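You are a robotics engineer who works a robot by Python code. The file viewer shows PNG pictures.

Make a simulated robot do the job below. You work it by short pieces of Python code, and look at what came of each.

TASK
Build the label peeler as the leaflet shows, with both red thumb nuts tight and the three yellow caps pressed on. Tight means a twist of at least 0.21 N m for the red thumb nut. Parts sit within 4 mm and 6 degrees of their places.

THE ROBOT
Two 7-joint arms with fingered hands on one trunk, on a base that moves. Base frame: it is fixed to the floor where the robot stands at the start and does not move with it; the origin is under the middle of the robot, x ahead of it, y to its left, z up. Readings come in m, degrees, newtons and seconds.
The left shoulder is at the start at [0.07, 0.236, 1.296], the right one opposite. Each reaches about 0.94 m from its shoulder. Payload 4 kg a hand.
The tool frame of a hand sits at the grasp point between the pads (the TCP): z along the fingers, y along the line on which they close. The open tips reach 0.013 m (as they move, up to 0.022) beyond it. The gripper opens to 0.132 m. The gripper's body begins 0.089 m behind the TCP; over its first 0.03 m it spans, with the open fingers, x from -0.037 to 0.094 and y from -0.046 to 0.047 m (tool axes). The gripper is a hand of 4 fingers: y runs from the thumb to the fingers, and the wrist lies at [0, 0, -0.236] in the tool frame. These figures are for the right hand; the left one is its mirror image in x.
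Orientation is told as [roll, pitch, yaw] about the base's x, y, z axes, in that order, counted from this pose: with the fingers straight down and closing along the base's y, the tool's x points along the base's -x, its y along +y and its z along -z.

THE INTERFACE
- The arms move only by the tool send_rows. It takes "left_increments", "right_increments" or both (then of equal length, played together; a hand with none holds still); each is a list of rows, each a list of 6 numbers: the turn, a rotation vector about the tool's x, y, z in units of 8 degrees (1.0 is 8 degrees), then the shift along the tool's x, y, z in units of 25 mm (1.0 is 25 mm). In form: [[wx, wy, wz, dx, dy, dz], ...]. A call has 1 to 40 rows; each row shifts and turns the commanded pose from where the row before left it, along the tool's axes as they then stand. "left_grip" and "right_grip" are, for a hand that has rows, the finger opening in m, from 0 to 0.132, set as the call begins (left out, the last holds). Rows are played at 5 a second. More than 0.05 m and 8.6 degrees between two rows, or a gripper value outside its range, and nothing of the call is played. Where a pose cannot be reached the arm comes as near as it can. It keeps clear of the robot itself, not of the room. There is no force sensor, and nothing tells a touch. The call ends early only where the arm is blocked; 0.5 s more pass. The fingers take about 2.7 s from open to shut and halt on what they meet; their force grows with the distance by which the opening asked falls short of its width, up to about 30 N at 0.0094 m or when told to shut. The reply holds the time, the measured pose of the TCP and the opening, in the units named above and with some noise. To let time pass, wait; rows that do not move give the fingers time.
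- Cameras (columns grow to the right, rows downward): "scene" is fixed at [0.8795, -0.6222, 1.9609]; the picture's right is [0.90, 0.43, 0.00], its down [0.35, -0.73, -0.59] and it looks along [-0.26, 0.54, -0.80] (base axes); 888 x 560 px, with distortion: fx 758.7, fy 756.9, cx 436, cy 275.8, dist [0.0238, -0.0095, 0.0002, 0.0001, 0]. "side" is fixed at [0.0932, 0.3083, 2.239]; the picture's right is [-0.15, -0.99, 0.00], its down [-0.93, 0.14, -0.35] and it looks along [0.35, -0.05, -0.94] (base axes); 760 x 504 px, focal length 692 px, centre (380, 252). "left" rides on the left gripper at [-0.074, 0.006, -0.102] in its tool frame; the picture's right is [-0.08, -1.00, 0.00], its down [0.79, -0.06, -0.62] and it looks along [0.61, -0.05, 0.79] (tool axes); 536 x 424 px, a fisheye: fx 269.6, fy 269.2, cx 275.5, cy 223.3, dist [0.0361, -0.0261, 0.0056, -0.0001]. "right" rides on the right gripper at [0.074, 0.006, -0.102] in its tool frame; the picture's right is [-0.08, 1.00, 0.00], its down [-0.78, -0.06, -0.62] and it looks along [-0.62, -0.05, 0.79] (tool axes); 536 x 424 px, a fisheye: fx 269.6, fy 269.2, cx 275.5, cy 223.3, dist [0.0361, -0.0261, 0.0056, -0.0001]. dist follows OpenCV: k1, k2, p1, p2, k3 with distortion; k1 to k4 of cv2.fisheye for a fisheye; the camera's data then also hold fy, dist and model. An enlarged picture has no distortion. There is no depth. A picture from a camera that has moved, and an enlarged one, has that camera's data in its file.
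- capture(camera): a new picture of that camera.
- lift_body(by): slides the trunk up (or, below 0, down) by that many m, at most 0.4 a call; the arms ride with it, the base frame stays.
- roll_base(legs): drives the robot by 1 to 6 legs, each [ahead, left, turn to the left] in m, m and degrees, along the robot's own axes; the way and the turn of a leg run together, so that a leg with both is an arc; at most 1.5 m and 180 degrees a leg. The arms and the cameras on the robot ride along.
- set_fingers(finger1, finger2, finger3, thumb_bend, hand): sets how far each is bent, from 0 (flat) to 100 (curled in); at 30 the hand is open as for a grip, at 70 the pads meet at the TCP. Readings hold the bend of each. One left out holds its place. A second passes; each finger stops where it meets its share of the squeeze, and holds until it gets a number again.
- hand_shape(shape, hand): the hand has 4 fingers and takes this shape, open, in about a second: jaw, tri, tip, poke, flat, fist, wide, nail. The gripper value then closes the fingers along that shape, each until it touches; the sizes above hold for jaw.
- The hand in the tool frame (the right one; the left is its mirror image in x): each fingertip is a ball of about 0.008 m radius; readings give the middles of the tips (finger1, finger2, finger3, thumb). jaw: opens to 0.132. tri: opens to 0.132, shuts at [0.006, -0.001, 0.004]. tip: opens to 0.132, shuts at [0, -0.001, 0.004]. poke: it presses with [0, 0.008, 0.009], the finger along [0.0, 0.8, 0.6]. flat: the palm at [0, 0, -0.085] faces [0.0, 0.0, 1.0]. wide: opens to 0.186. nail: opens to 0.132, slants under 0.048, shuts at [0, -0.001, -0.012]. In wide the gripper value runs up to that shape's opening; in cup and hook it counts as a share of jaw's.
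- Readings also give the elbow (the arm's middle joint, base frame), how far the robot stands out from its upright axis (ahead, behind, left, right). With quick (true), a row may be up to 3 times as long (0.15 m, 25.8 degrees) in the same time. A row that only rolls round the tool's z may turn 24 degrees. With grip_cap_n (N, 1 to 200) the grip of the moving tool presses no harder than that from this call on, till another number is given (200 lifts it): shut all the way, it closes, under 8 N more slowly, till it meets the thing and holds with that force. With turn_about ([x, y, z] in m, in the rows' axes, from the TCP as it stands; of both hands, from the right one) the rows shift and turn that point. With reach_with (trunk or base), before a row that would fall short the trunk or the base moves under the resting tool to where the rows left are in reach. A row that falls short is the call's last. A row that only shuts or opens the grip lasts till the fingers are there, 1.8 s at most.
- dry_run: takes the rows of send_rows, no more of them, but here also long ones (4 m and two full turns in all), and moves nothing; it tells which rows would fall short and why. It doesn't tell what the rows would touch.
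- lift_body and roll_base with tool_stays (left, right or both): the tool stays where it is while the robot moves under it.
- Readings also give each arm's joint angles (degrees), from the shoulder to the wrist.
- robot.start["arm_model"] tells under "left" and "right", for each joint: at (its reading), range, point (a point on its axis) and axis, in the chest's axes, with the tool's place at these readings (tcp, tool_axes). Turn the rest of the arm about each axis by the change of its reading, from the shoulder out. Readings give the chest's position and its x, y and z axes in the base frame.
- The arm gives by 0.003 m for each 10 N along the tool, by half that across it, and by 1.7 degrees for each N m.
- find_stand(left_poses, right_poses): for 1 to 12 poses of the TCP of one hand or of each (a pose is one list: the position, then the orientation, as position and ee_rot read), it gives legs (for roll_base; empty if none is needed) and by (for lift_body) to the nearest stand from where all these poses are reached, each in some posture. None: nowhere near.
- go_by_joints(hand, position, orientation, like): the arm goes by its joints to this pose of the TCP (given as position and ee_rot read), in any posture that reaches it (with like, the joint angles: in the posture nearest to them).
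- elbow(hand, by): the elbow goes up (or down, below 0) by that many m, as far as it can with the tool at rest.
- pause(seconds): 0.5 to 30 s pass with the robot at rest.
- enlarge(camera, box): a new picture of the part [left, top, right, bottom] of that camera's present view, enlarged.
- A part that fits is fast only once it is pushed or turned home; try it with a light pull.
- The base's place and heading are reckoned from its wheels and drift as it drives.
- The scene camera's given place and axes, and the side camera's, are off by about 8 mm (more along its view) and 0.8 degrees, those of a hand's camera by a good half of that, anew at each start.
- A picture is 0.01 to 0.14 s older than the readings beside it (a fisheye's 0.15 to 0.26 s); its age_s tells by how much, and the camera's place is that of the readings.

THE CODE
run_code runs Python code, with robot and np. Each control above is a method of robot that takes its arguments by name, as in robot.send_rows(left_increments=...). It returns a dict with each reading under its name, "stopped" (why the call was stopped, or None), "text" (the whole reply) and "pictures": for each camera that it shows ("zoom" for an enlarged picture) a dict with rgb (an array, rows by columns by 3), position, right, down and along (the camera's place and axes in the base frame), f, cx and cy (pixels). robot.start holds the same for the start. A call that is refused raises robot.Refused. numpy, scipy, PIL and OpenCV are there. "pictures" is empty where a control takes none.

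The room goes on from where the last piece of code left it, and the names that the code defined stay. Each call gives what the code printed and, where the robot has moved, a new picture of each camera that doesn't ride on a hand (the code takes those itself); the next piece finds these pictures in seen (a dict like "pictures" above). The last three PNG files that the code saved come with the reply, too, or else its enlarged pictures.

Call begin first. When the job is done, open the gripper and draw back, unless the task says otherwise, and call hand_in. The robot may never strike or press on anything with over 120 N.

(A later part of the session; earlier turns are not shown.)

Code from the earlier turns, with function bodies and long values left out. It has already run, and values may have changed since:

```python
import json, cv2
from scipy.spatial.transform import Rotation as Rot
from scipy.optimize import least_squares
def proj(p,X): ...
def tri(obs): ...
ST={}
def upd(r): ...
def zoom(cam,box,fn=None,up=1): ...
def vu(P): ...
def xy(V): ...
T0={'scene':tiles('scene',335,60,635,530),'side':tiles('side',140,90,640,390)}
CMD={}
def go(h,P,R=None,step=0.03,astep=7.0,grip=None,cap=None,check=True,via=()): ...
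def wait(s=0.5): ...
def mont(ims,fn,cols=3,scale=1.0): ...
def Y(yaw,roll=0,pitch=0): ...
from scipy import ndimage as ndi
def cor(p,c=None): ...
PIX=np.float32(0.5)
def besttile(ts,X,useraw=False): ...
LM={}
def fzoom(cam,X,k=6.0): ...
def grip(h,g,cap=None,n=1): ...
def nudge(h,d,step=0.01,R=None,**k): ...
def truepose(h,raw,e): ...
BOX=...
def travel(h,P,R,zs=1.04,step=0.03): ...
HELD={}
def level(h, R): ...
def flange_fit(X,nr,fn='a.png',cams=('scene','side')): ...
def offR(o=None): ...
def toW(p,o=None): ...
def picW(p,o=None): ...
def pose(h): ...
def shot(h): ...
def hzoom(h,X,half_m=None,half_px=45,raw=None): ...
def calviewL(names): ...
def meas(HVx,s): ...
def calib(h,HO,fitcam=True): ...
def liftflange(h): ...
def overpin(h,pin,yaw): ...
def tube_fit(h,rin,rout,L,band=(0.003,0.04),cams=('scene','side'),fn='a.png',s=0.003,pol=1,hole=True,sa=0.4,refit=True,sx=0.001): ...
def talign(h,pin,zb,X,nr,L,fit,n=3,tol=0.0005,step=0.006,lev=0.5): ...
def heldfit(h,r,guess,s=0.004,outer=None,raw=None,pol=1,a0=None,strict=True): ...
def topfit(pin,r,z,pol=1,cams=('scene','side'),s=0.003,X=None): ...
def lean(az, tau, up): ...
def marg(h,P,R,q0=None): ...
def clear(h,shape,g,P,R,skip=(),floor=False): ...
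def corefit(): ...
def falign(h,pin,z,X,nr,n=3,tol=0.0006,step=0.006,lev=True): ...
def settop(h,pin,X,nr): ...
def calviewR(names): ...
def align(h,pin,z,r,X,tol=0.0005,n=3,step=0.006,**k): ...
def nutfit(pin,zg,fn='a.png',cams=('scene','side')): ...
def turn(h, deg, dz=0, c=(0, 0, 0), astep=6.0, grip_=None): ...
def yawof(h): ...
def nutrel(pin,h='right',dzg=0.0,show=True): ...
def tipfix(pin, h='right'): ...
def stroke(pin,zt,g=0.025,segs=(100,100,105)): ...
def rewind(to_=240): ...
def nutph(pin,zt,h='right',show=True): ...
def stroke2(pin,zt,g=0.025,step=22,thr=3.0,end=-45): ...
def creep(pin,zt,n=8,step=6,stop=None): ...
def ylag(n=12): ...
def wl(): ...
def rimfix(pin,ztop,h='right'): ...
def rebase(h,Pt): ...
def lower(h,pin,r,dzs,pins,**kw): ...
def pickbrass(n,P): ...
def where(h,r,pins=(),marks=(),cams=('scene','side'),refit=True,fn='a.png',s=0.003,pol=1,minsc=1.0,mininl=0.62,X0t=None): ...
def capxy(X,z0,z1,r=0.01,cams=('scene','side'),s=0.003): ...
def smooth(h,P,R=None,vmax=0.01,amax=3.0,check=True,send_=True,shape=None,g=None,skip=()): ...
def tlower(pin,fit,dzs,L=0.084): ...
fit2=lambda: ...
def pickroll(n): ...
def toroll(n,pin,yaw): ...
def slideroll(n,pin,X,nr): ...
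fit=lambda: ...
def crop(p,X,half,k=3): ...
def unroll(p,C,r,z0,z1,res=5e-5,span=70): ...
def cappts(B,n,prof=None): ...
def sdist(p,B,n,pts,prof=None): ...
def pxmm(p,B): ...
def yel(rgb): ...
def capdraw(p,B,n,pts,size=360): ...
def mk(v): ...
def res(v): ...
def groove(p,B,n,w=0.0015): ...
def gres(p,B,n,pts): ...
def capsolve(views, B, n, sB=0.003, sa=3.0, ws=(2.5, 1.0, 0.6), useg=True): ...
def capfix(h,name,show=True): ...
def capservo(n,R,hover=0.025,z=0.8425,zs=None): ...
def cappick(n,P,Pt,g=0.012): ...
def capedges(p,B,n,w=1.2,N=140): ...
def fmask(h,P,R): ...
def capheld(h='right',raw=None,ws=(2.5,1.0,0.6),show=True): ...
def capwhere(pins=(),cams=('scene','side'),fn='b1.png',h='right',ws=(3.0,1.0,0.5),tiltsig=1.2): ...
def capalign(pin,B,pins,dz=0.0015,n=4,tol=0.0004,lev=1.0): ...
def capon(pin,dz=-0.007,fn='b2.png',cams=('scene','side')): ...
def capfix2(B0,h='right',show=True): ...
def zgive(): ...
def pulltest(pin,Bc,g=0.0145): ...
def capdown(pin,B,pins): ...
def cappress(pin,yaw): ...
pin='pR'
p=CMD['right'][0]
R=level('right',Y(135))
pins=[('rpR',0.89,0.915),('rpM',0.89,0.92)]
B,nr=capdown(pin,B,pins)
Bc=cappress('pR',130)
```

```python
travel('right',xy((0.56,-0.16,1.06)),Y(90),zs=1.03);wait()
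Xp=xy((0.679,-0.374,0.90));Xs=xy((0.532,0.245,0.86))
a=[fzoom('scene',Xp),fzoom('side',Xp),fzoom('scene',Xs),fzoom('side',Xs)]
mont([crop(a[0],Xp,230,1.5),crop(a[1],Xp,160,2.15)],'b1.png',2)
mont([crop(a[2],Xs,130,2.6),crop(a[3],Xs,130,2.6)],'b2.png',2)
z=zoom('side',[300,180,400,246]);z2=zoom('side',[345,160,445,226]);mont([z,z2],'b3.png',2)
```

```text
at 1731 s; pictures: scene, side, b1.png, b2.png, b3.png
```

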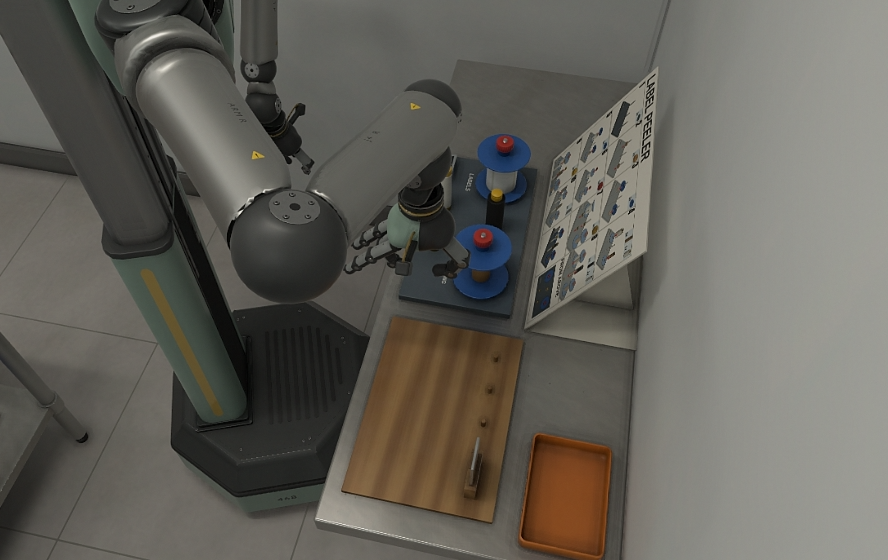

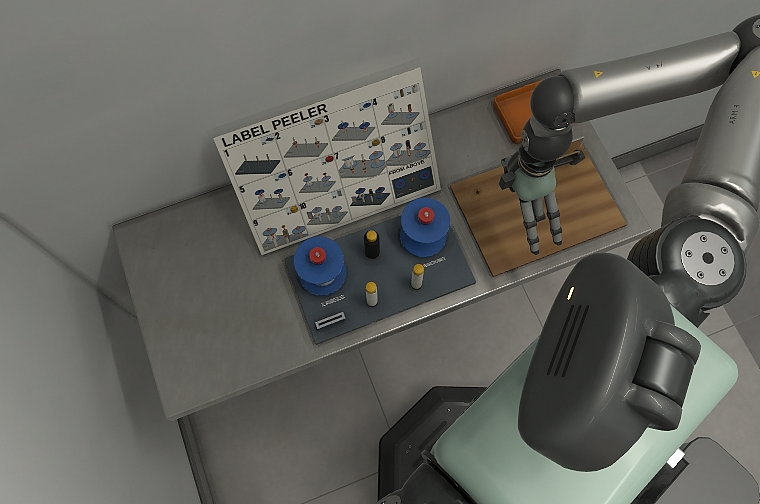

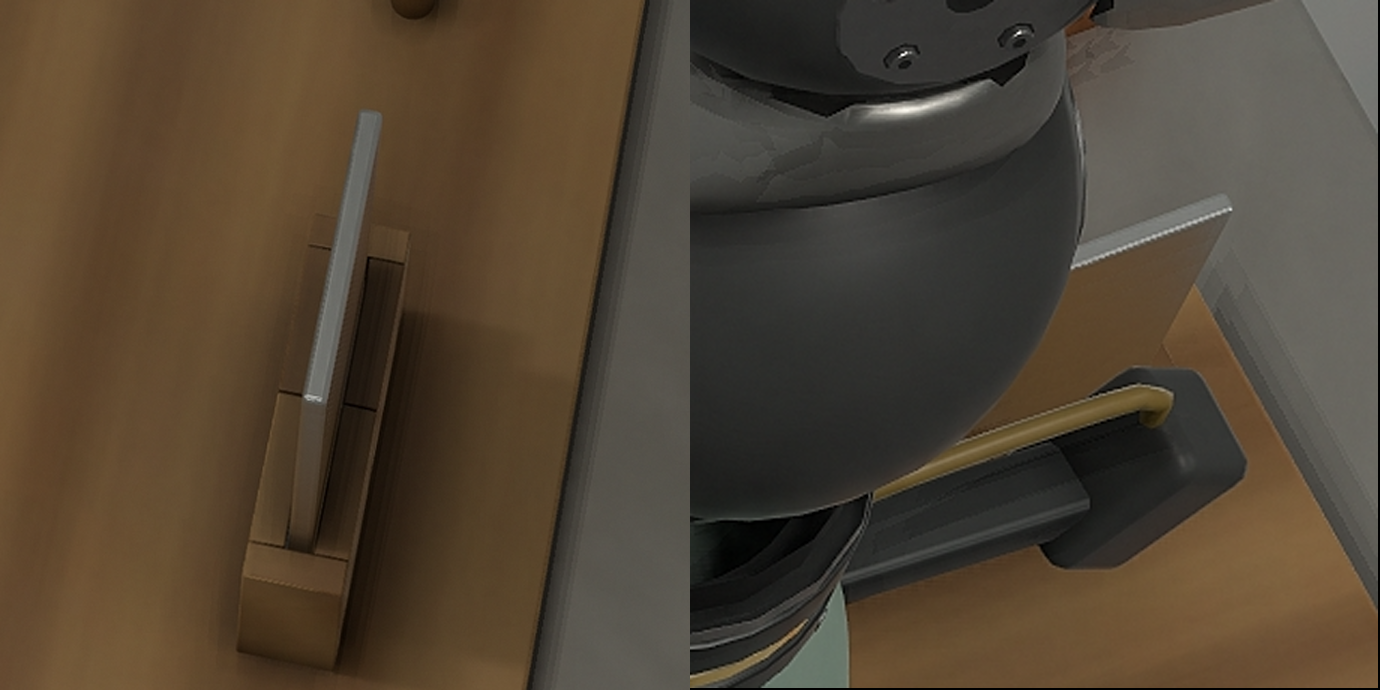

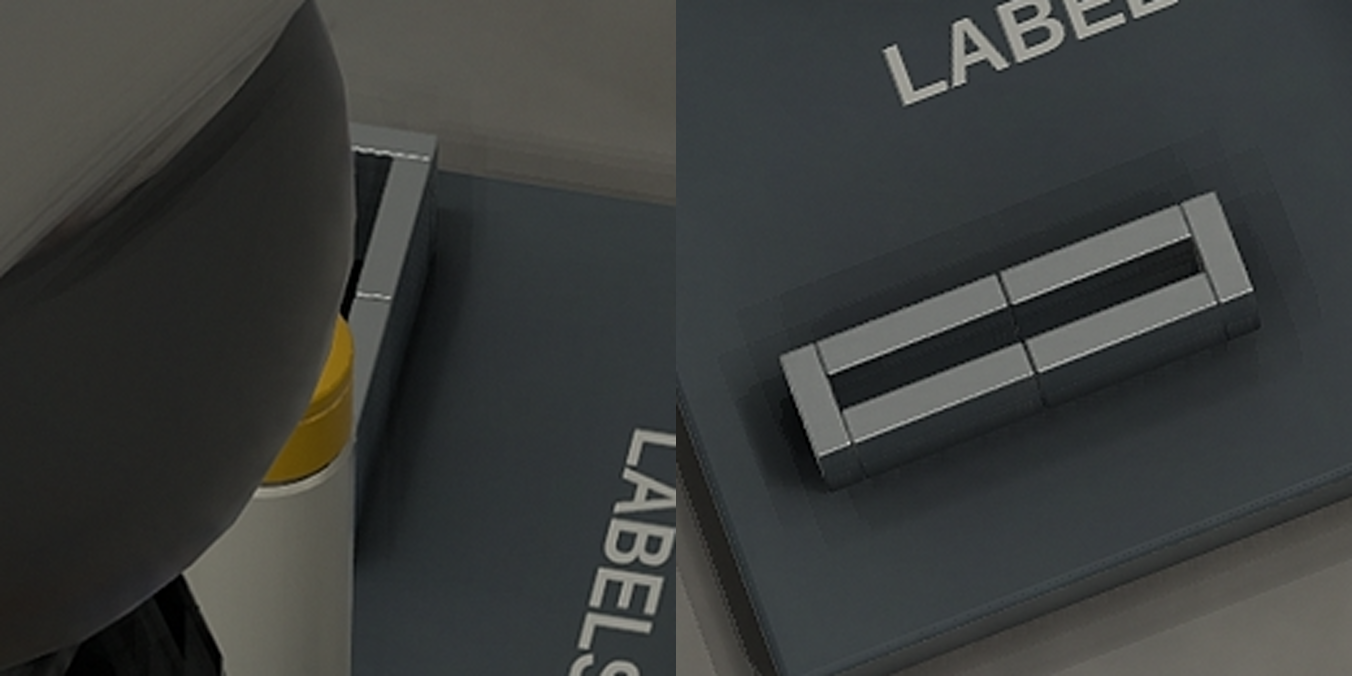

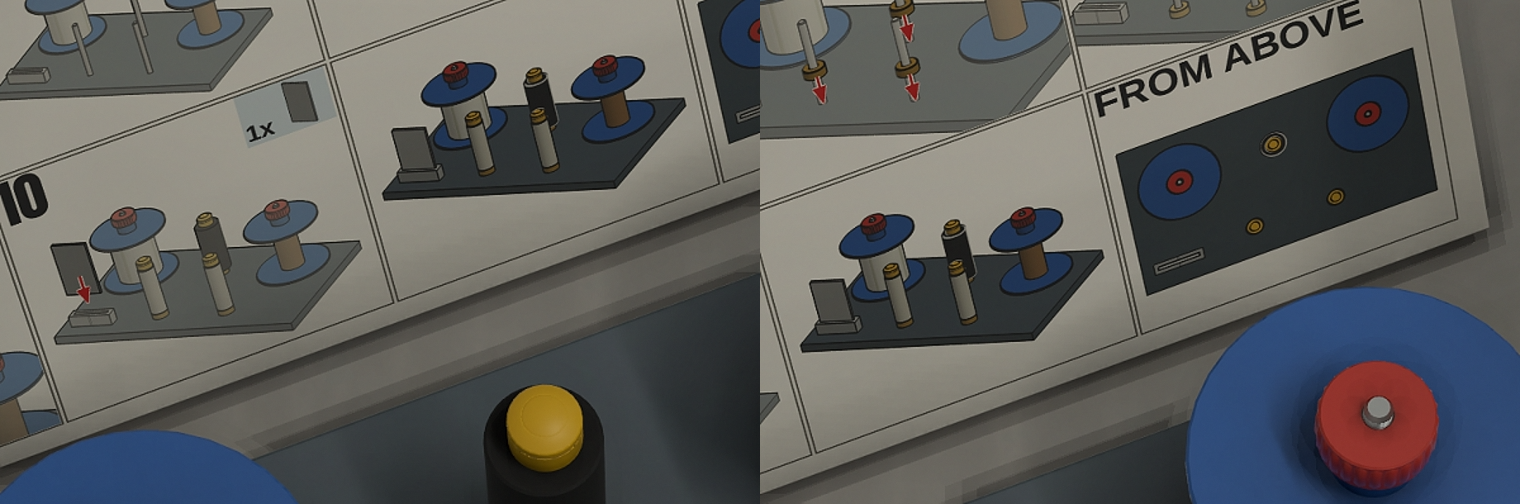

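```python
go('right',xy((0.50,-0.40,1.12)),Y(90));wait()
def segedges(p,A,B,w=0.0012,N=24,pol=0,trim=0.08,sig=1.2,inward=None):
    # edge points near the projected 3D segment A-B; pol>0: brighter on the side of point `inward`
    t=np.linspace(trim,1-trim,N)[:,None];C=proj(p,A+(B-A)*t);d=C[-1]-C[0];d/=np.linalg.norm(d);n=np.array([d[1],-d[0]])
    if inward is not None and (proj(p,inward)-C.mean(0))@n<0:n=-n
    k=pxmm(p,(A+B)/2)*1e3;s=np.arange(-w*k-4,w*k+4,0.2);f=np.sqrt(p['rgb'].astype(np.float32)+4)*10;out=[]
    L=np.linalg.norm(C[-1]-C[0])/N
    for c in C:
        Q=(c+s[None,:,None]*n+np.linspace(-L/2,L/2,5)[:,None,None]*d-PIX).astype(np.float32)
        pr=cv2.remap(f,Q[...,0],Q[...,1],cv2.INTER_LINEAR).mean(0);g=ndi.gaussian_filter1d(pr,sig*5,axis=0,order=1,mode='nearest')
        g=g.mean(1)*pol if pol else np.linalg.norm(g,axis=1)
        j=g[15:-15].argmax()+15
        if 15<j<len(s)-16 and g[j]>0.15: out.append(c+s[j]*n)
    return np.array(out).reshape(-1,2)
def segres(p,A,B,pts):
    a,b=proj(p,np.array([A,B]));d=(b-a)/np.linalg.norm(b-a);return ((pts-a)@np.array([d[1],-d[0]]))/pxmm(p,(A+B)/2)
def rect(c,th,L,W):
    eu=np.array([-np.sin(th),np.cos(th),0]);ev=np.array([np.cos(th),np.sin(th),0]);return np.array([c+eu*L/2*a+ev*W/2*b for a,b in[(-1,-1),(1,-1),(1,1),(-1,1)]])
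def drawsegs(p,segs,pts,X,half_m,size=600):
    k=size/(2*half_m*1e3*pxmm(p,X));c=proj(p,X)-PIX;M=np.array([[k,0,size/2-k*c[0]],[0,k,size/2-k*c[1]]]);im=cv2.warpAffine(p['rgb'],M,(size,size),flags=cv2.INTER_CUBIC)
    for A,B in segs:
        q=(proj(p,np.array([A,B]))-PIX-c)*k+size/2;cv2.line(im,tuple(np.round(q[0]).astype(int).tolist()),tuple(np.round(q[1]).astype(int).tolist()),(0,120,255),1)
    for P_ in pts:
        for q in (P_-PIX-c)*k+size/2: cv2.circle(im,(int(round(q[0])),int(round(q[1]))),1,(0,255,0),-1)
    return im
Xs=xy((0.532,0.245,0.863))
views=[cor(besttile(T0['scene'],Xs)),cor(fzoom('side',Xs)),cor(fzoom('scene',Xs))]
def slotsegs(v):
    c=Xs+v[:3]*1e-3;th=np.radians(14.2+v[3]);I=rect(c,th,v[4]*1e-3,v[5]*1e-3);O=rect(c,th,v[6]*1e-3,v[7]*1e-3)
    return [(I[i],I[(i+1)%4],-1,c) for i in range(4)]+[(O[i],O[(i+1)%4],1,c) for i in range(4)]
v=np.array([0,0,0,0,50.6,4.8,60.6,15.])
for w in(0.002,0.0008,0.0005):
    E=[[segedges(p,A,B,w=w,pol=pol,inward=c,N=24 if np.linalg.norm(A-B)>0.03 else 6,trim=0.08 if np.linalg.norm(A-B)>0.03 else 0.2) for A,B,pol,c in slotsegs(v)] for p in views[:2]]
    s=least_squares(lambda v:np.concatenate([segres(p,A,B,e)/0.08 for p,EE in zip(views,E) for (A,B,_,_),e in zip(slotsegs(v),EE) if len(e)]),v,loss='cauchy' if w<0.002 else 'soft_l1');v=s.x;print(np.round(v,2),np.median(np.abs(s.fun))*0.08)
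for p,EE in zip(views,E): print([ (len(e),round(float(np.median(segres(p,A,B,e))),2)) for (A,B,_,_),e in zip(slotsegs(v),EE) if len(e)])
mont([drawsegs(p,[x[:2] for x in slotsegs(v)],EE,Xs,0.036) for p,EE in zip(views,E+[[]])],'b1.png',3)
vslot=v.copy()
```

```text
[-0.38 -1.    5.84 -2.49 51.07  5.03 60.55 14.6 ] 0.04907880132662057
[-0.4  -0.96  5.96 -2.54 50.97  5.03 60.7  14.63] 0.033209563199742824
[-0.41 -0.96  5.97 -2.55 50.98  5.06 60.7  14.63] 0.0278575961589978
[(21, 0.01), (6, -0.16), (24, -0.06), (2, -0.16), (19, 0.02), (6, 0.01), (24, 0.03), (3, 0.04)]
[(24, 0.01), (6, 0.01), (24, 0.02), (6, 0.06), (24, -0.04), (6, 0.02), (24, -0.04), (6, -0.04)]
at 1735 s; pictures: scene, side, b1.png
```

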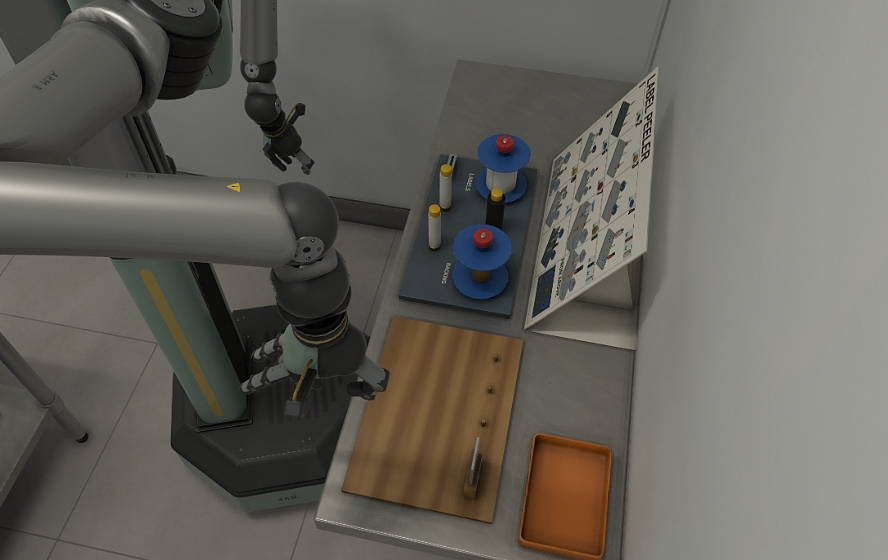

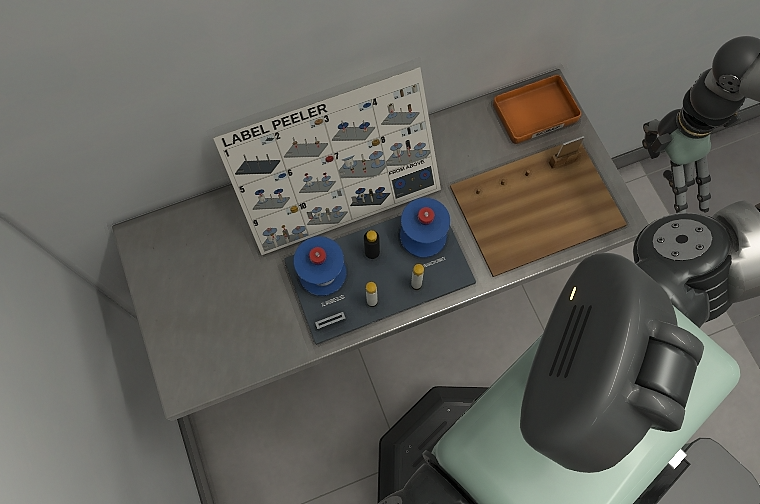

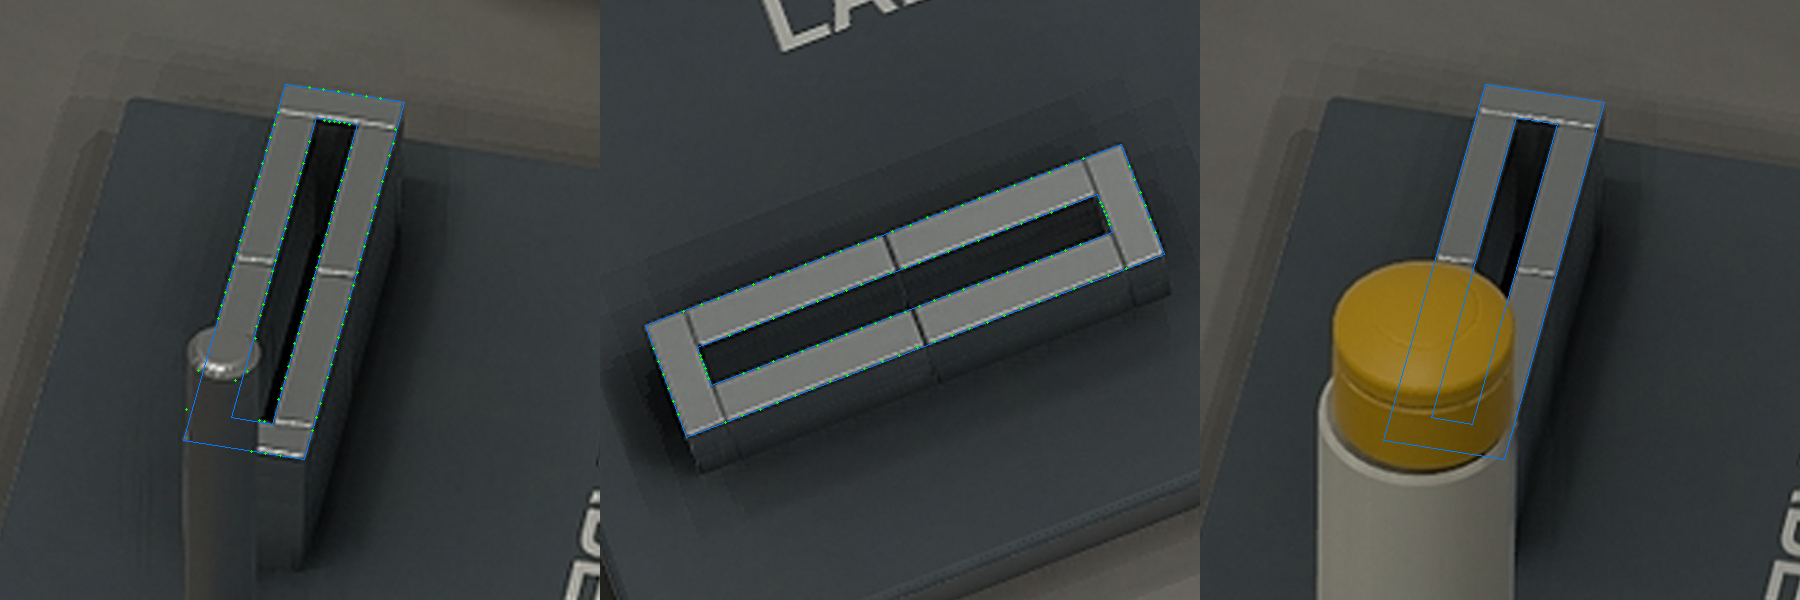

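```python
SL=Xs+vslot[:3]*1e-3;STH=np.radians(14.2+vslot[3]);print(SL)
Xp=xy((0.679,-0.374,0.935))
pv=[cor(fzoom('scene',Xp-[0,0,0.03])),cor(fzoom('side',Xp-[0,0,0.03]))]
def platesegs(v,zl=0.045):
    c=Xp+v[:3]*1e-3;Rm=Rot.from_euler('z',11.65+v[3],degrees=True).as_matrix()@Rot.from_euler('xy',v[6:8],degrees=True).as_matrix()
    L,W=v[4]*1e-3/2,v[5]*1e-3/2;q=lambda a,b,z:c+Rm@np.array([b*W,a*L,-z])
    return q
# first a rough look: top-face corners by hand from the zooms
mont([drawsegs(p,[],[],Xp-[0,0,0.04],0.065,800) for p in pv],'b1.png',2)
for p in pv: print(proj(p,Xp-[0,0,0.04]),pxmm(p,Xp-[0,0,0.04]))
```

```text
[0.4628 0.3574 0.869 ]
[442.1356 297.9056] 4.116669120476067
[372.9778 264.8785] 2.7522677772498825
at 1735 s; pictures: b1.png
```

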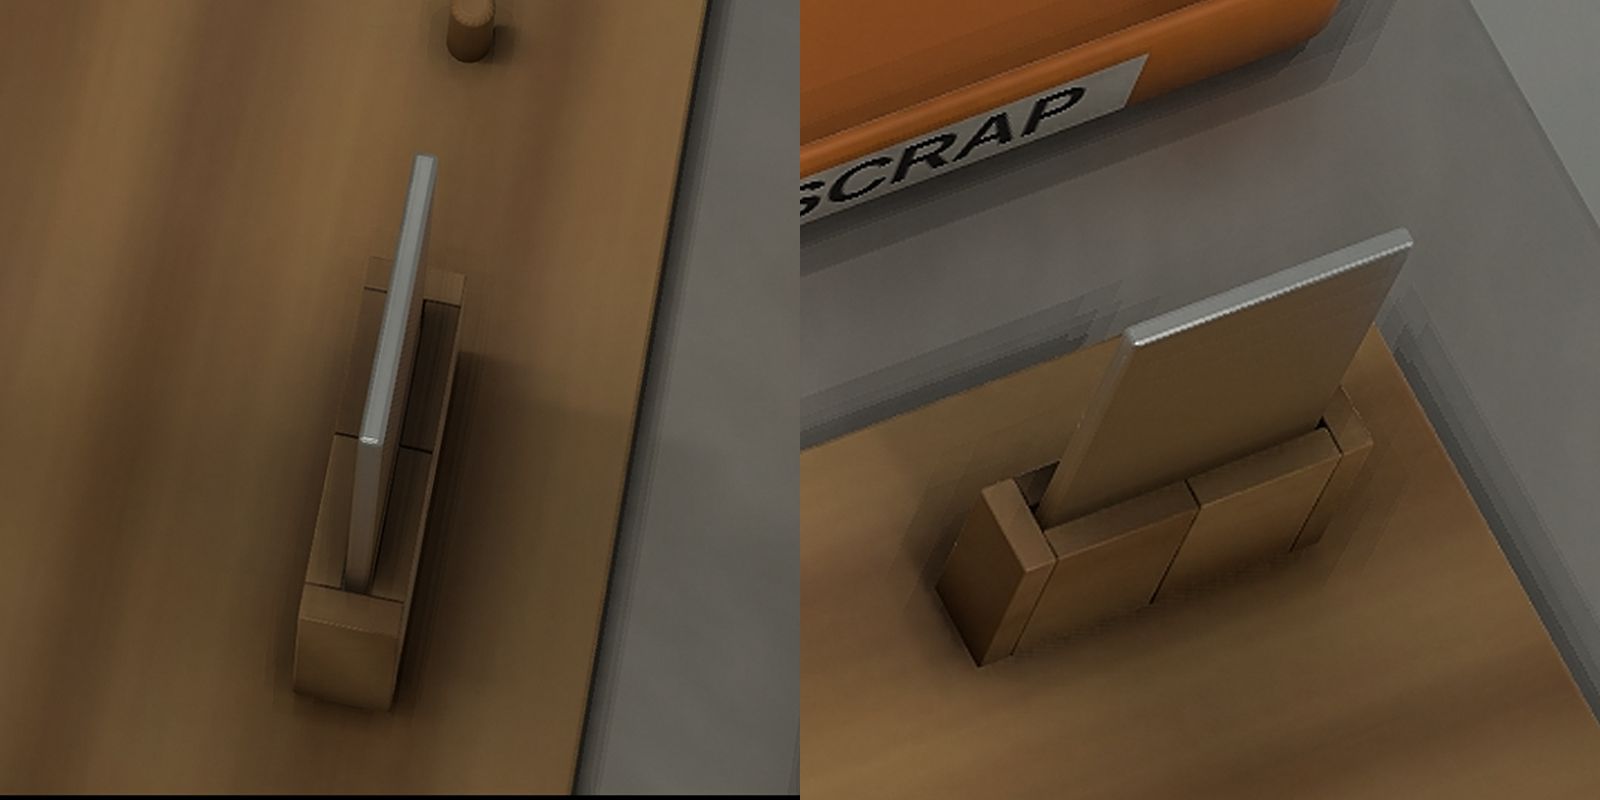

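```python
def unz(p,X,half_m,size,q): 
    k=size/(2*half_m*1e3*pxmm(p,X));return (np.array(q,float)-size/2)/k+proj(p,X)
Xc=Xp-[0,0,0.04]
A_,e1=tri([(pv[0],unz(pv[0],Xc,0.065,800,(426,157))),(pv[1],unz(pv[1],Xc,0.065,800,(335,335)))])
B_,e2=tri([(pv[0],unz(pv[0],Xc,0.065,800,(369,439))),(pv[1],unz(pv[1],Xc,0.065,800,(607,237)))])
print(A_,B_,e1,e2,np.linalg.norm(A_-B_),np.degrees(np.arctan2(*(A_-B_)[1::-1]))-90)
def boxpts(c,Rm,L,W,H,bev=0.0):
    return np.array([c+Rm@np.array([b*W/2,a*L/2,-z]) for a in(-1,1) for b in(-1,1) for z in(0,H)])
def silsegs(p,c,Rm,L,W,H,z0=0,z1=None,top=True,bottom=False):
    # silhouette edges of the box seen from p (box hangs H below c); vertical edges limited to depths z0..z1
    z1=H if z1 is None else z1;o=Rm.T@(p['position']-c);q=lambda b,a,z:c+Rm@np.array([b*W/2,a*L/2,-z]);out=[]
    fb={b:o[0]*b>W/2 for b in(-1,1)};fa={a:o[1]*a>L/2 for a in(-1,1)}
    for a in(-1,1):
        for b in(-1,1):
            if fb[b]!=fa[a]: out.append((q(b,a,z0),q(b,a,z1)))
    for b in(-1,1):
        if top and not fb[b]: out.append((q(b,-1,0),q(b,1,0)))
        if bottom and fb[b]: out.append((q(b,-1,H),q(b,1,H)))
    for a in(-1,1):
        if top and not fa[a]: out.append((q(-1,a,0),q(1,a,0)))
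        if bottom and fa[a]: out.append((q(-1,a,H),q(1,a,H)))
    return out
c0=(A_+B_)/2;th0=np.degrees(np.arctan2(*(A_-B_)[1::-1]))-90
def pm(v): return c0+v[:3]*1e-3,Rot.from_euler('z',th0+v[3],degrees=True).as_matrix()@Rot.from_euler('xy',v[4:6],degrees=True).as_matrix(),v[6]*1e-3,v[7]*1e-3
v=np.array([0,0,0,0,0,0,50,4.])
for w in(0.0012,0.0007,0.0005):
    S=[silsegs(p,*pm(v),0.08,0.003,0.04) for p in pv]
    E=[[segedges(p,A,B,w=w,N=20 if np.linalg.norm(A-B)>0.02 else 4,trim=0.05 if np.linalg.norm(A-B)>0.02 else 0.25) for A,B in SS] for p,SS in zip(pv,S)]
    s=least_squares(lambda v:np.concatenate([v[4:6]/1.0]+[segres(p,A,B,e)/0.1 for p,EE in zip(pv,E) for (A,B),e in zip(silsegs(p,*pm(v),0.08,0.003,0.04),EE) if len(e)]),v,loss='cauchy');v=s.x;print(np.round(v,2),np.median(np.abs(s.fun))*0.1)
PLc,PLR,PLL,PLW=pm(v);print(PLc,th0+v[3],vu(PLc))
mont([drawsegs(p,silsegs(p,*pm(v),0.08,0.003,0.04),EE,Xp-[0,0,0.03],0.045,800) for p,EE in zip(pv,E)],'b1.png',2)
```

```text
[ 0.7389 -0.1887  0.9362] [ 0.7484 -0.2358  0.9359] [np.float64(0.0001), np.float64(0.0001)] [np.float64(0.0), np.float64(0.0)] 0.04804524307077675 11.420595639113941
[-0.4   0.59  1.98 -0.21 -0.05  0.17 50.08  2.33] 0.04843548033310411
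[-0.42  0.6   2.08 -0.27 -0.15  0.1  50.02  2.32] 0.03917713340610757
[-0.43  0.63  2.22 -0.27 -0.18  0.11 50.07  2.29] 0.04775026939472278
[ 0.7432 -0.2116  0.9382] 11.147945422860172 [ 0.6766 -0.3734  0.9382]
at 1735 s; pictures: b1.png
```

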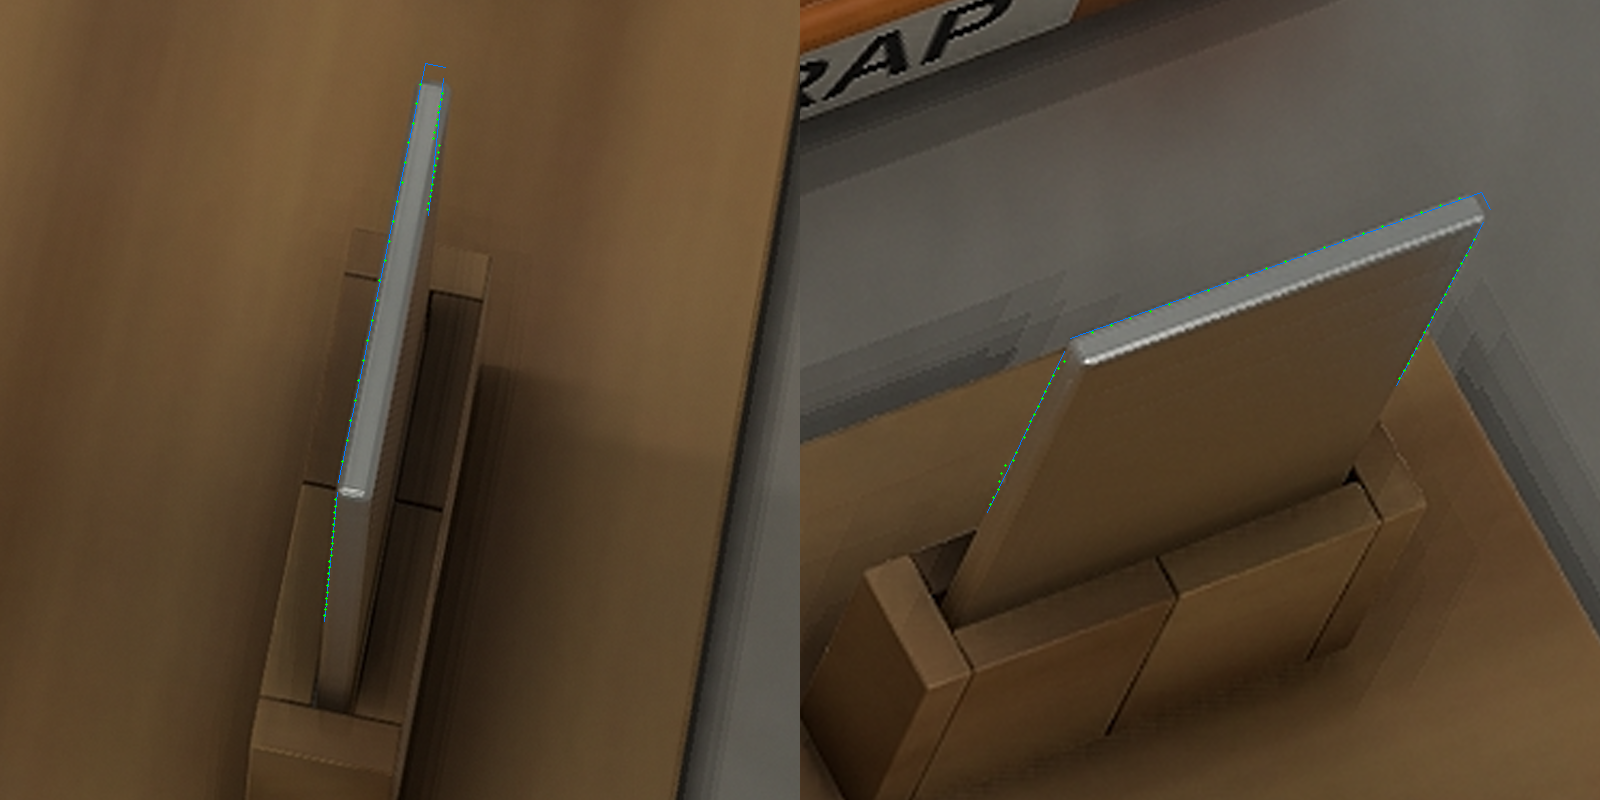

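```python
PLc=(A_+B_)/2;PLc[2]=0.9363;PTH=11.3
BOX['peel']=((0.675,-0.399,0.8413),(0.680,-0.348,0.9365))
upd(robot.hand_shape(shape='tip',hand='right'));grip('right',0.024);wait()
Rp=Y(90+PTH-13)
print(clear('right','tip',0.024,np.r_[PLc[:2],0.906],Rp,skip=('peel',)),clear('right','tip',0.024,np.r_[SL[:2],0.9145],Y(88.65),skip=()))
travel('right',np.r_[PLc[:2],0.965],Rp,zs=1.05);wait()
raw=shot('right');z=cor(hzoom('right',PLc-[0,0,0.02],half_px=80,raw=raw));PLR=Rot.from_euler('z',PTH,degrees=True).as_matrix()
def boxsegs(c,Rm,L=0.05,W=0.004,H=0.095):
    q=lambda b,a,z:c+Rm@np.array([b*W/2,a*L/2,-z])
    return [(q(b,-1,z),q(b,1,z)) for b in(-1,1) for z in(0,H)]+[(q(-1,a,z),q(1,a,z)) for a in(-1,1) for z in(0,H)]+[(q(b,a,0),q(b,a,H)) for a in(-1,1) for b in(-1,1)]
mont([raw['rgb'],z['rgb'],drawsegs(z,boxsegs(PLc,PLR),[],PLc-[0,0,0.02],0.045,536)],'b1.png',3)
```

```text
[(22.1, 'stand'), (40.5, 'tray')] [(9.6, 'topL'), (29.9, 'roll')]
at 1743 s; pictures: scene, side, b1.png
```

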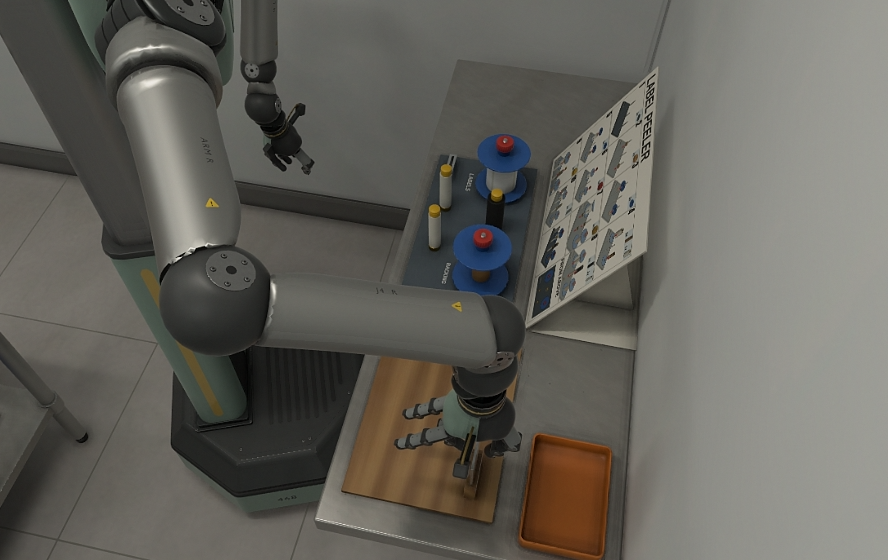

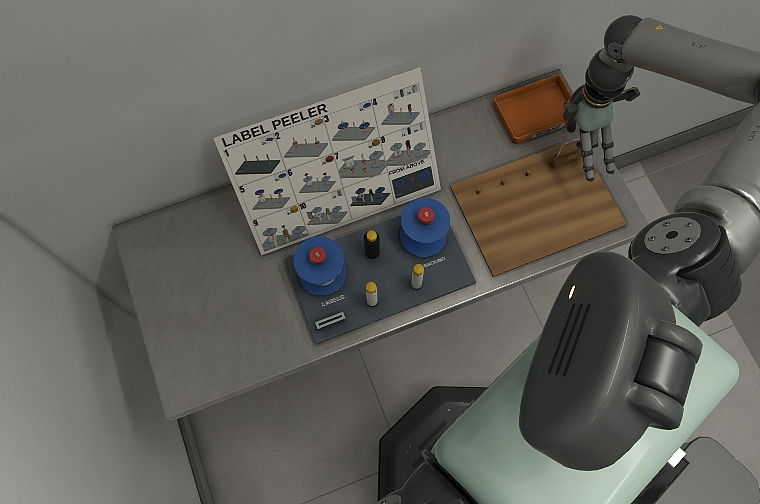

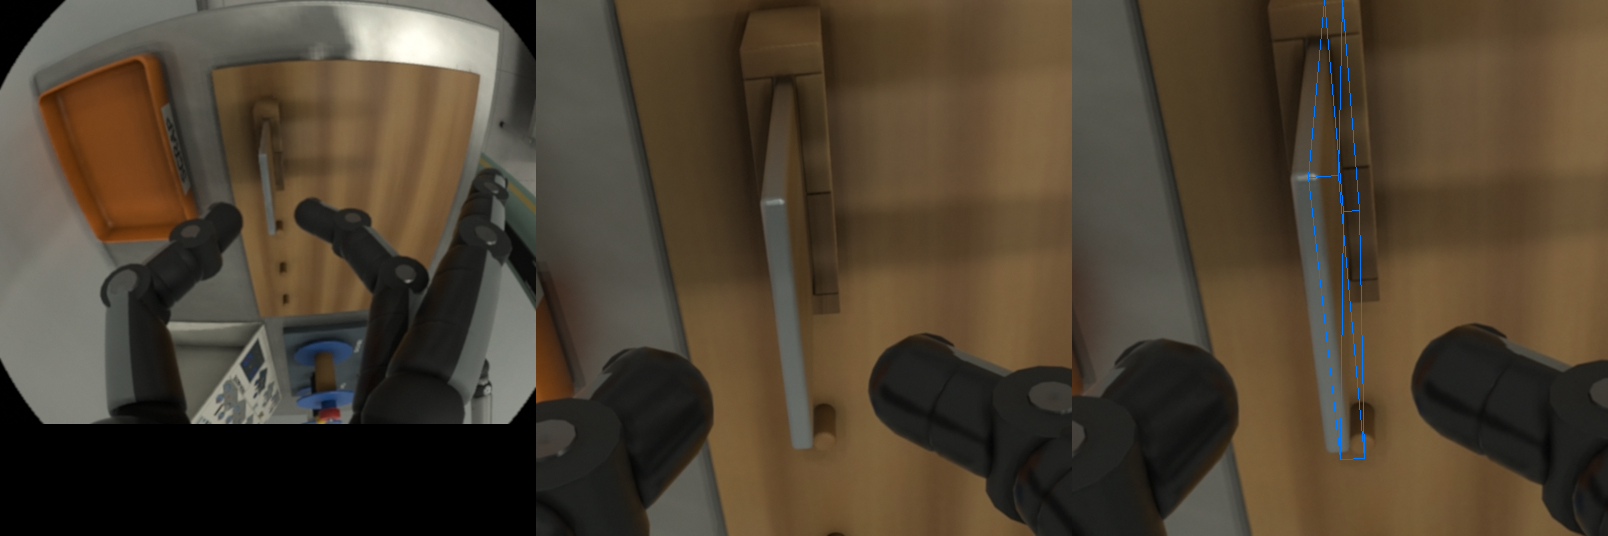

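```python
def satimg(p):
    f=p['rgb'].astype(np.float32);q=dict(p);g=np.clip(255*(f[...,2]+2)/(f[...,0]+2),0,255);q['rgb']=np.repeat(g[...,None],3,2).astype(np.uint8);return q
def topfix(h='right',show=True):
    raw=shot(h);z=cor(hzoom(h,PLc,half_px=80,raw=raw));zs=satimg(z)
    def segs(d):
        c=PLc+d*1e-3;q=lambda b,a,zz:c+PLR@np.array([b*0.0019,a*0.0247,-zz])
        return [(q(1,-1,3e-4),q(1,1,3e-4),c),(q(-1,-1,5e-4),q(-1,1,5e-4),c),(q(-1,1,3e-4),q(1,1,3e-4),c)]
    d=np.zeros(3)
    for w in(0.004,0.001,0.0006):
        E=[segedges(zs,A,B,w=w,pol=1,inward=c,N=20 if i<2 else 4,trim=0.08 if i<2 else 0.3) for i,(A,B,c) in enumerate(segs(d))]
        s=least_squares(lambda d:np.concatenate([d/1.2]+[segres(z,A,B,e)/(0.15 if i<2 else 0.1) for i,((A,B,c),e) in enumerate(zip(segs(d),E)) if len(e)]),d,loss='soft_l1');d=s.x
    P,R=truepose(h,raw,-d*1e-3)
    if show: print('e',np.round(-d,2),'res %.2f'%(np.median(np.abs(s.fun))*0.15),[len(e) for e in E],'plate top in tool',np.round(R.T@(PLc-P)*1e3,2),'plate normal in tool',np.round(np.degrees(R.T@PLR[:,0])[[0,2]],2))
    return P,drawsegs(z,[x[:2] for x in segs(d)],E,PLc,0.04,536)
Pt,v0=topfix()
T=np.r_[PLc[:2],0.935];smooth('right',CMD['right'][0]+T-Pt,vmax=0.006);wait();Pt,v1=topfix()
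mont([v0,v1],'b1.png',2)
```

```text
e [-2.59  0.86 -0.44] res 0.07 [20, 20, 4] plate top in tool [ 1.72 -0.54 20.76] plate normal in tool [-0.2 -0.1]
e [-1.51 -0.59 -1.67] res 0.07 [20, 20, 4] plate top in tool [-0.57  1.7  -1.18] plate normal in tool [-0.08 -0.16]
at 1745 s; pictures: scene, side, b1.png
```

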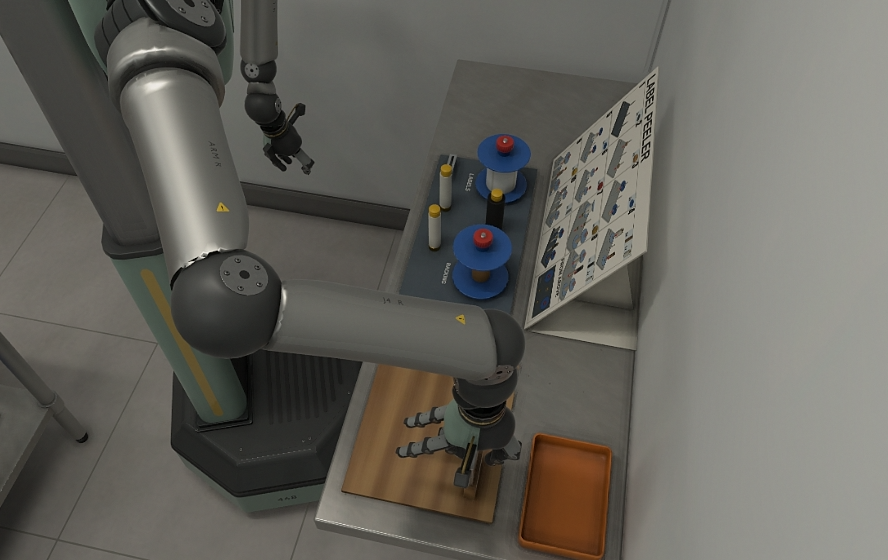

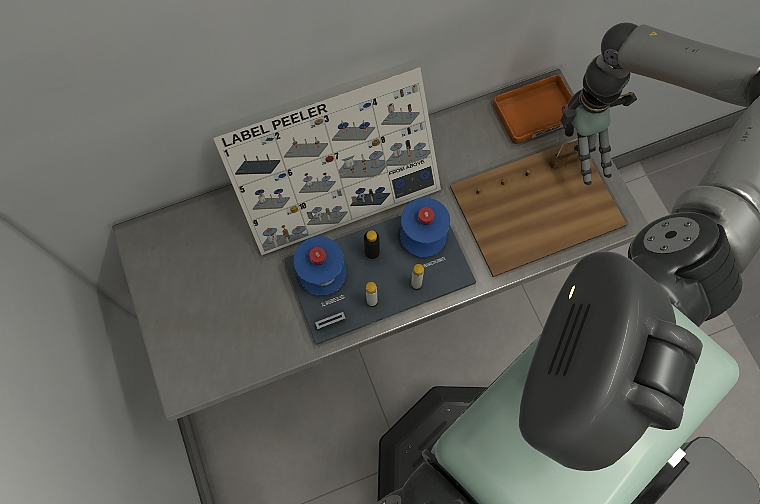

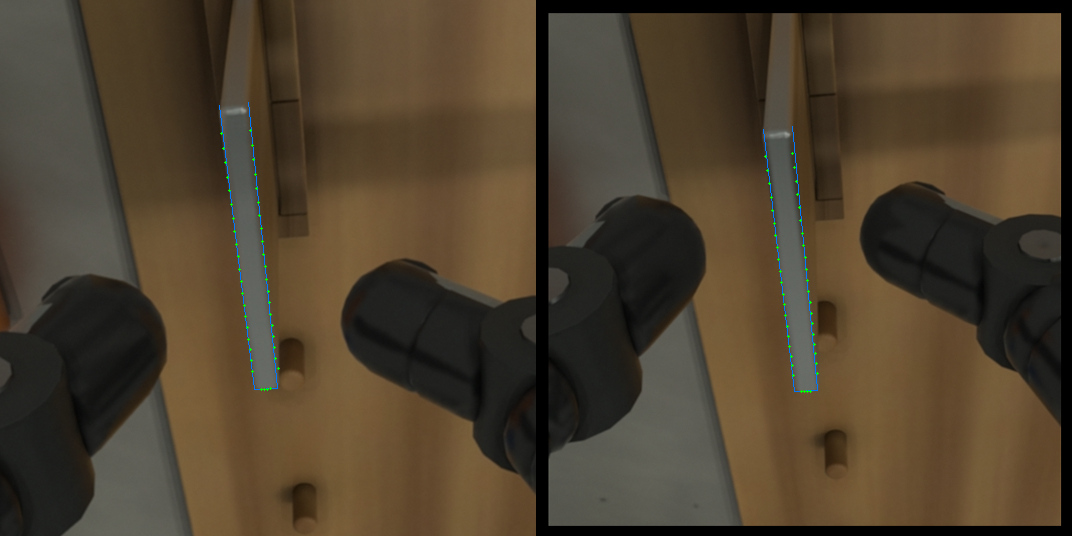

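```python
T=np.r_[PLc[:2],0.910];smooth('right',CMD['right'][0]+T-Pt,vmax=0.005)
for i in range(4):
    wait();Pt,v1=topfix();d=T-Pt
    if abs(d@PLR[:,0])<0.0005 and abs(d@PLR[:,1])<0.001: break
    nudge('right',d*0.7)
grip('right',0.010,n=2);wait();Pt,v2=topfix();print(ST['right_fingertips'])
grip('right',0.0,n=3);wait();Pt,v3=topfix();print(ST['right_finger_gap'],ST['right_fingertips'])
mont([v1,v2,v3],'b1.png',3)
```

```text
e [-1.13  0.66 -0.62] res 0.08 [20, 20, 4] plate top in tool [  0.28   0.52 -25.04] plate normal in tool [-0.09 -0.14]
e [-0.86  0.68 -0.55] res 0.08 [20, 20, 4] plate top in tool [  0.23   0.9  -24.87] plate normal in tool [-0.1  -0.14]
[[0.0231, 0.0994, -0.0088], [-0.0004, 0.0132, 0.0043], [-0.0228, 0.098, -0.0083], [-0.0005, -0.0137, 0.0043]]
e [ 0.34  1.29 -1.44] res 0.06 [20, 20, 4] plate top in tool [  0.8    2.   -26.56] plate normal in tool [-0.08 -0.29]
0.0004 [[0.0233, 0.0852, 0.0011], [-0.0002, 0.0085, 0.0041], [-0.0232, 0.0818, 0.0022], [-0.0002, -0.0067, 0.0028]]
at 1751 s; pictures: scene, side, b1.png
```

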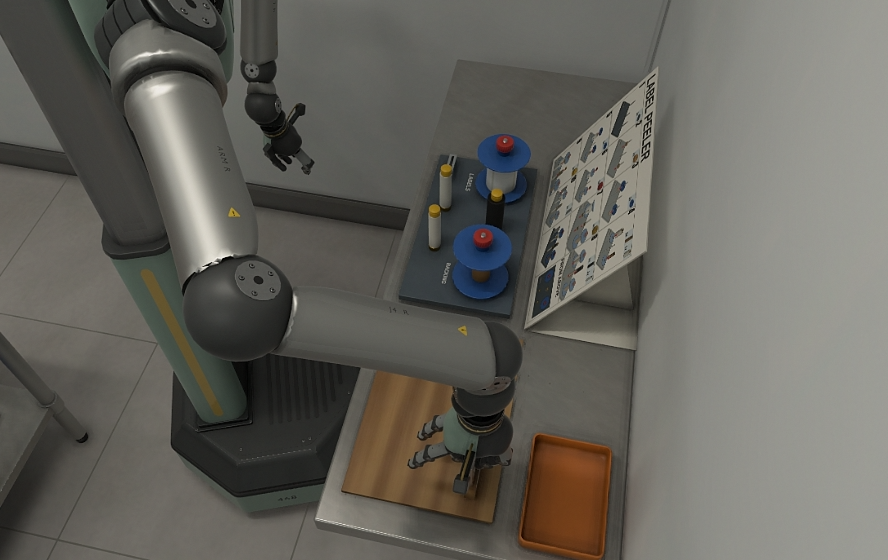

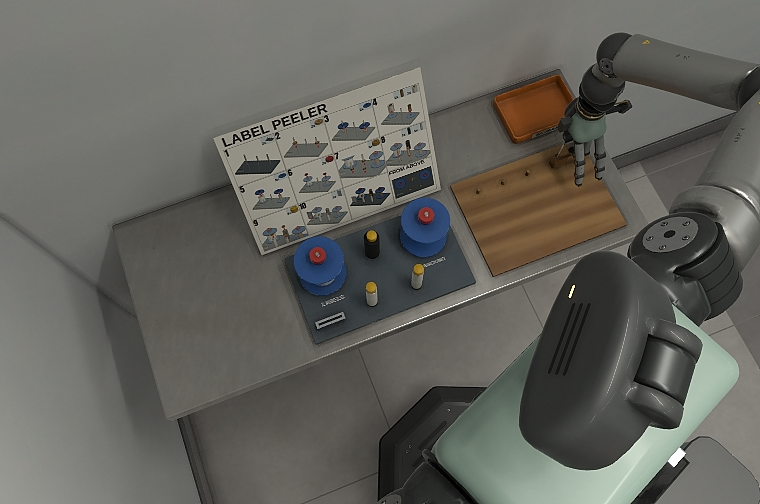

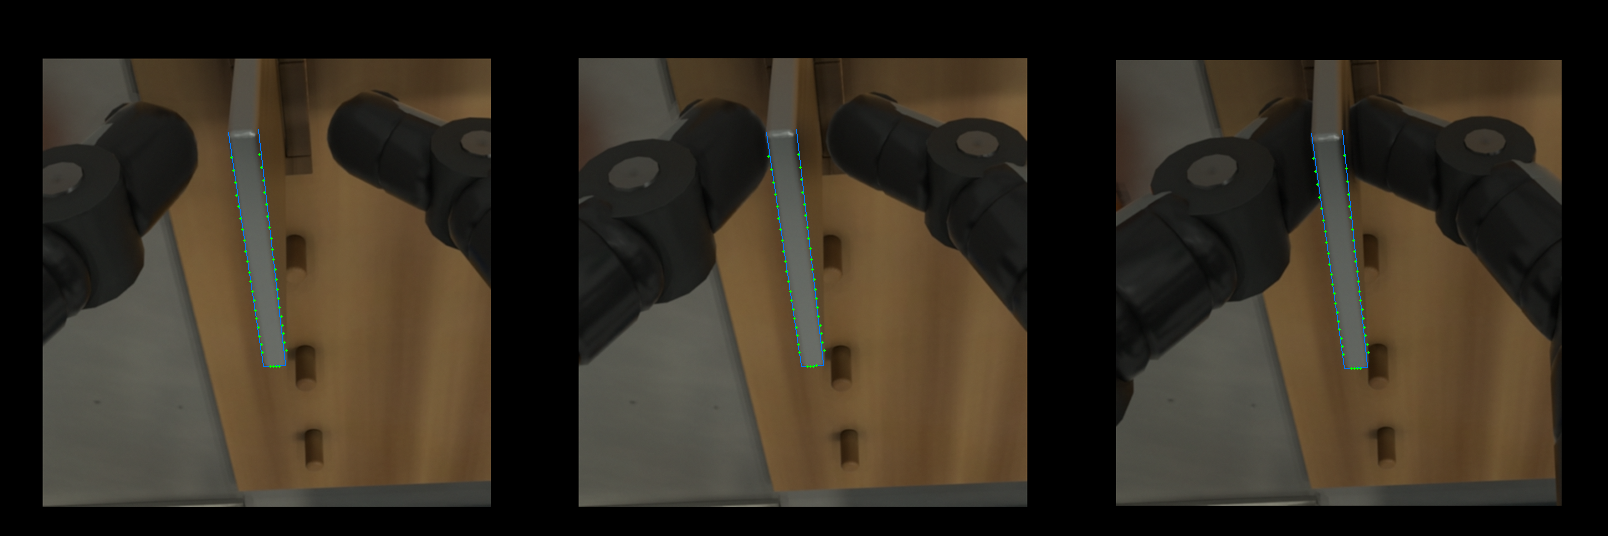

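```python
smooth('right',CMD['right'][0]+[0,0,0.010],vmax=0.003);wait()
PLc0=PLc.copy();PLc=PLc0+[0,0,0.010];Pt,v1=topfix();PLc=PLc0
print(ST['right_finger_gap'],ST['right_fingertips'])
mont([v1,crop(fzoom('side',PLc0-[0,0,.04]),PLc0-[0,0,.04],150,1.8)],'b1.png',2)
```

```text
e [ 0.3   2.43 -0.64] res 0.08 [20, 20, 4] plate top in tool [  0.75   2.12 -26.36] plate normal in tool [ 0.03 -0.07]
0.0003 [[0.023, 0.0779, 0.0041], [-0.0002, 0.0085, 0.0041], [-0.0219, 0.078, 0.0039], [-0.0002, -0.0067, 0.0028]]
at 1754 s; pictures: scene, side, b1.png
```

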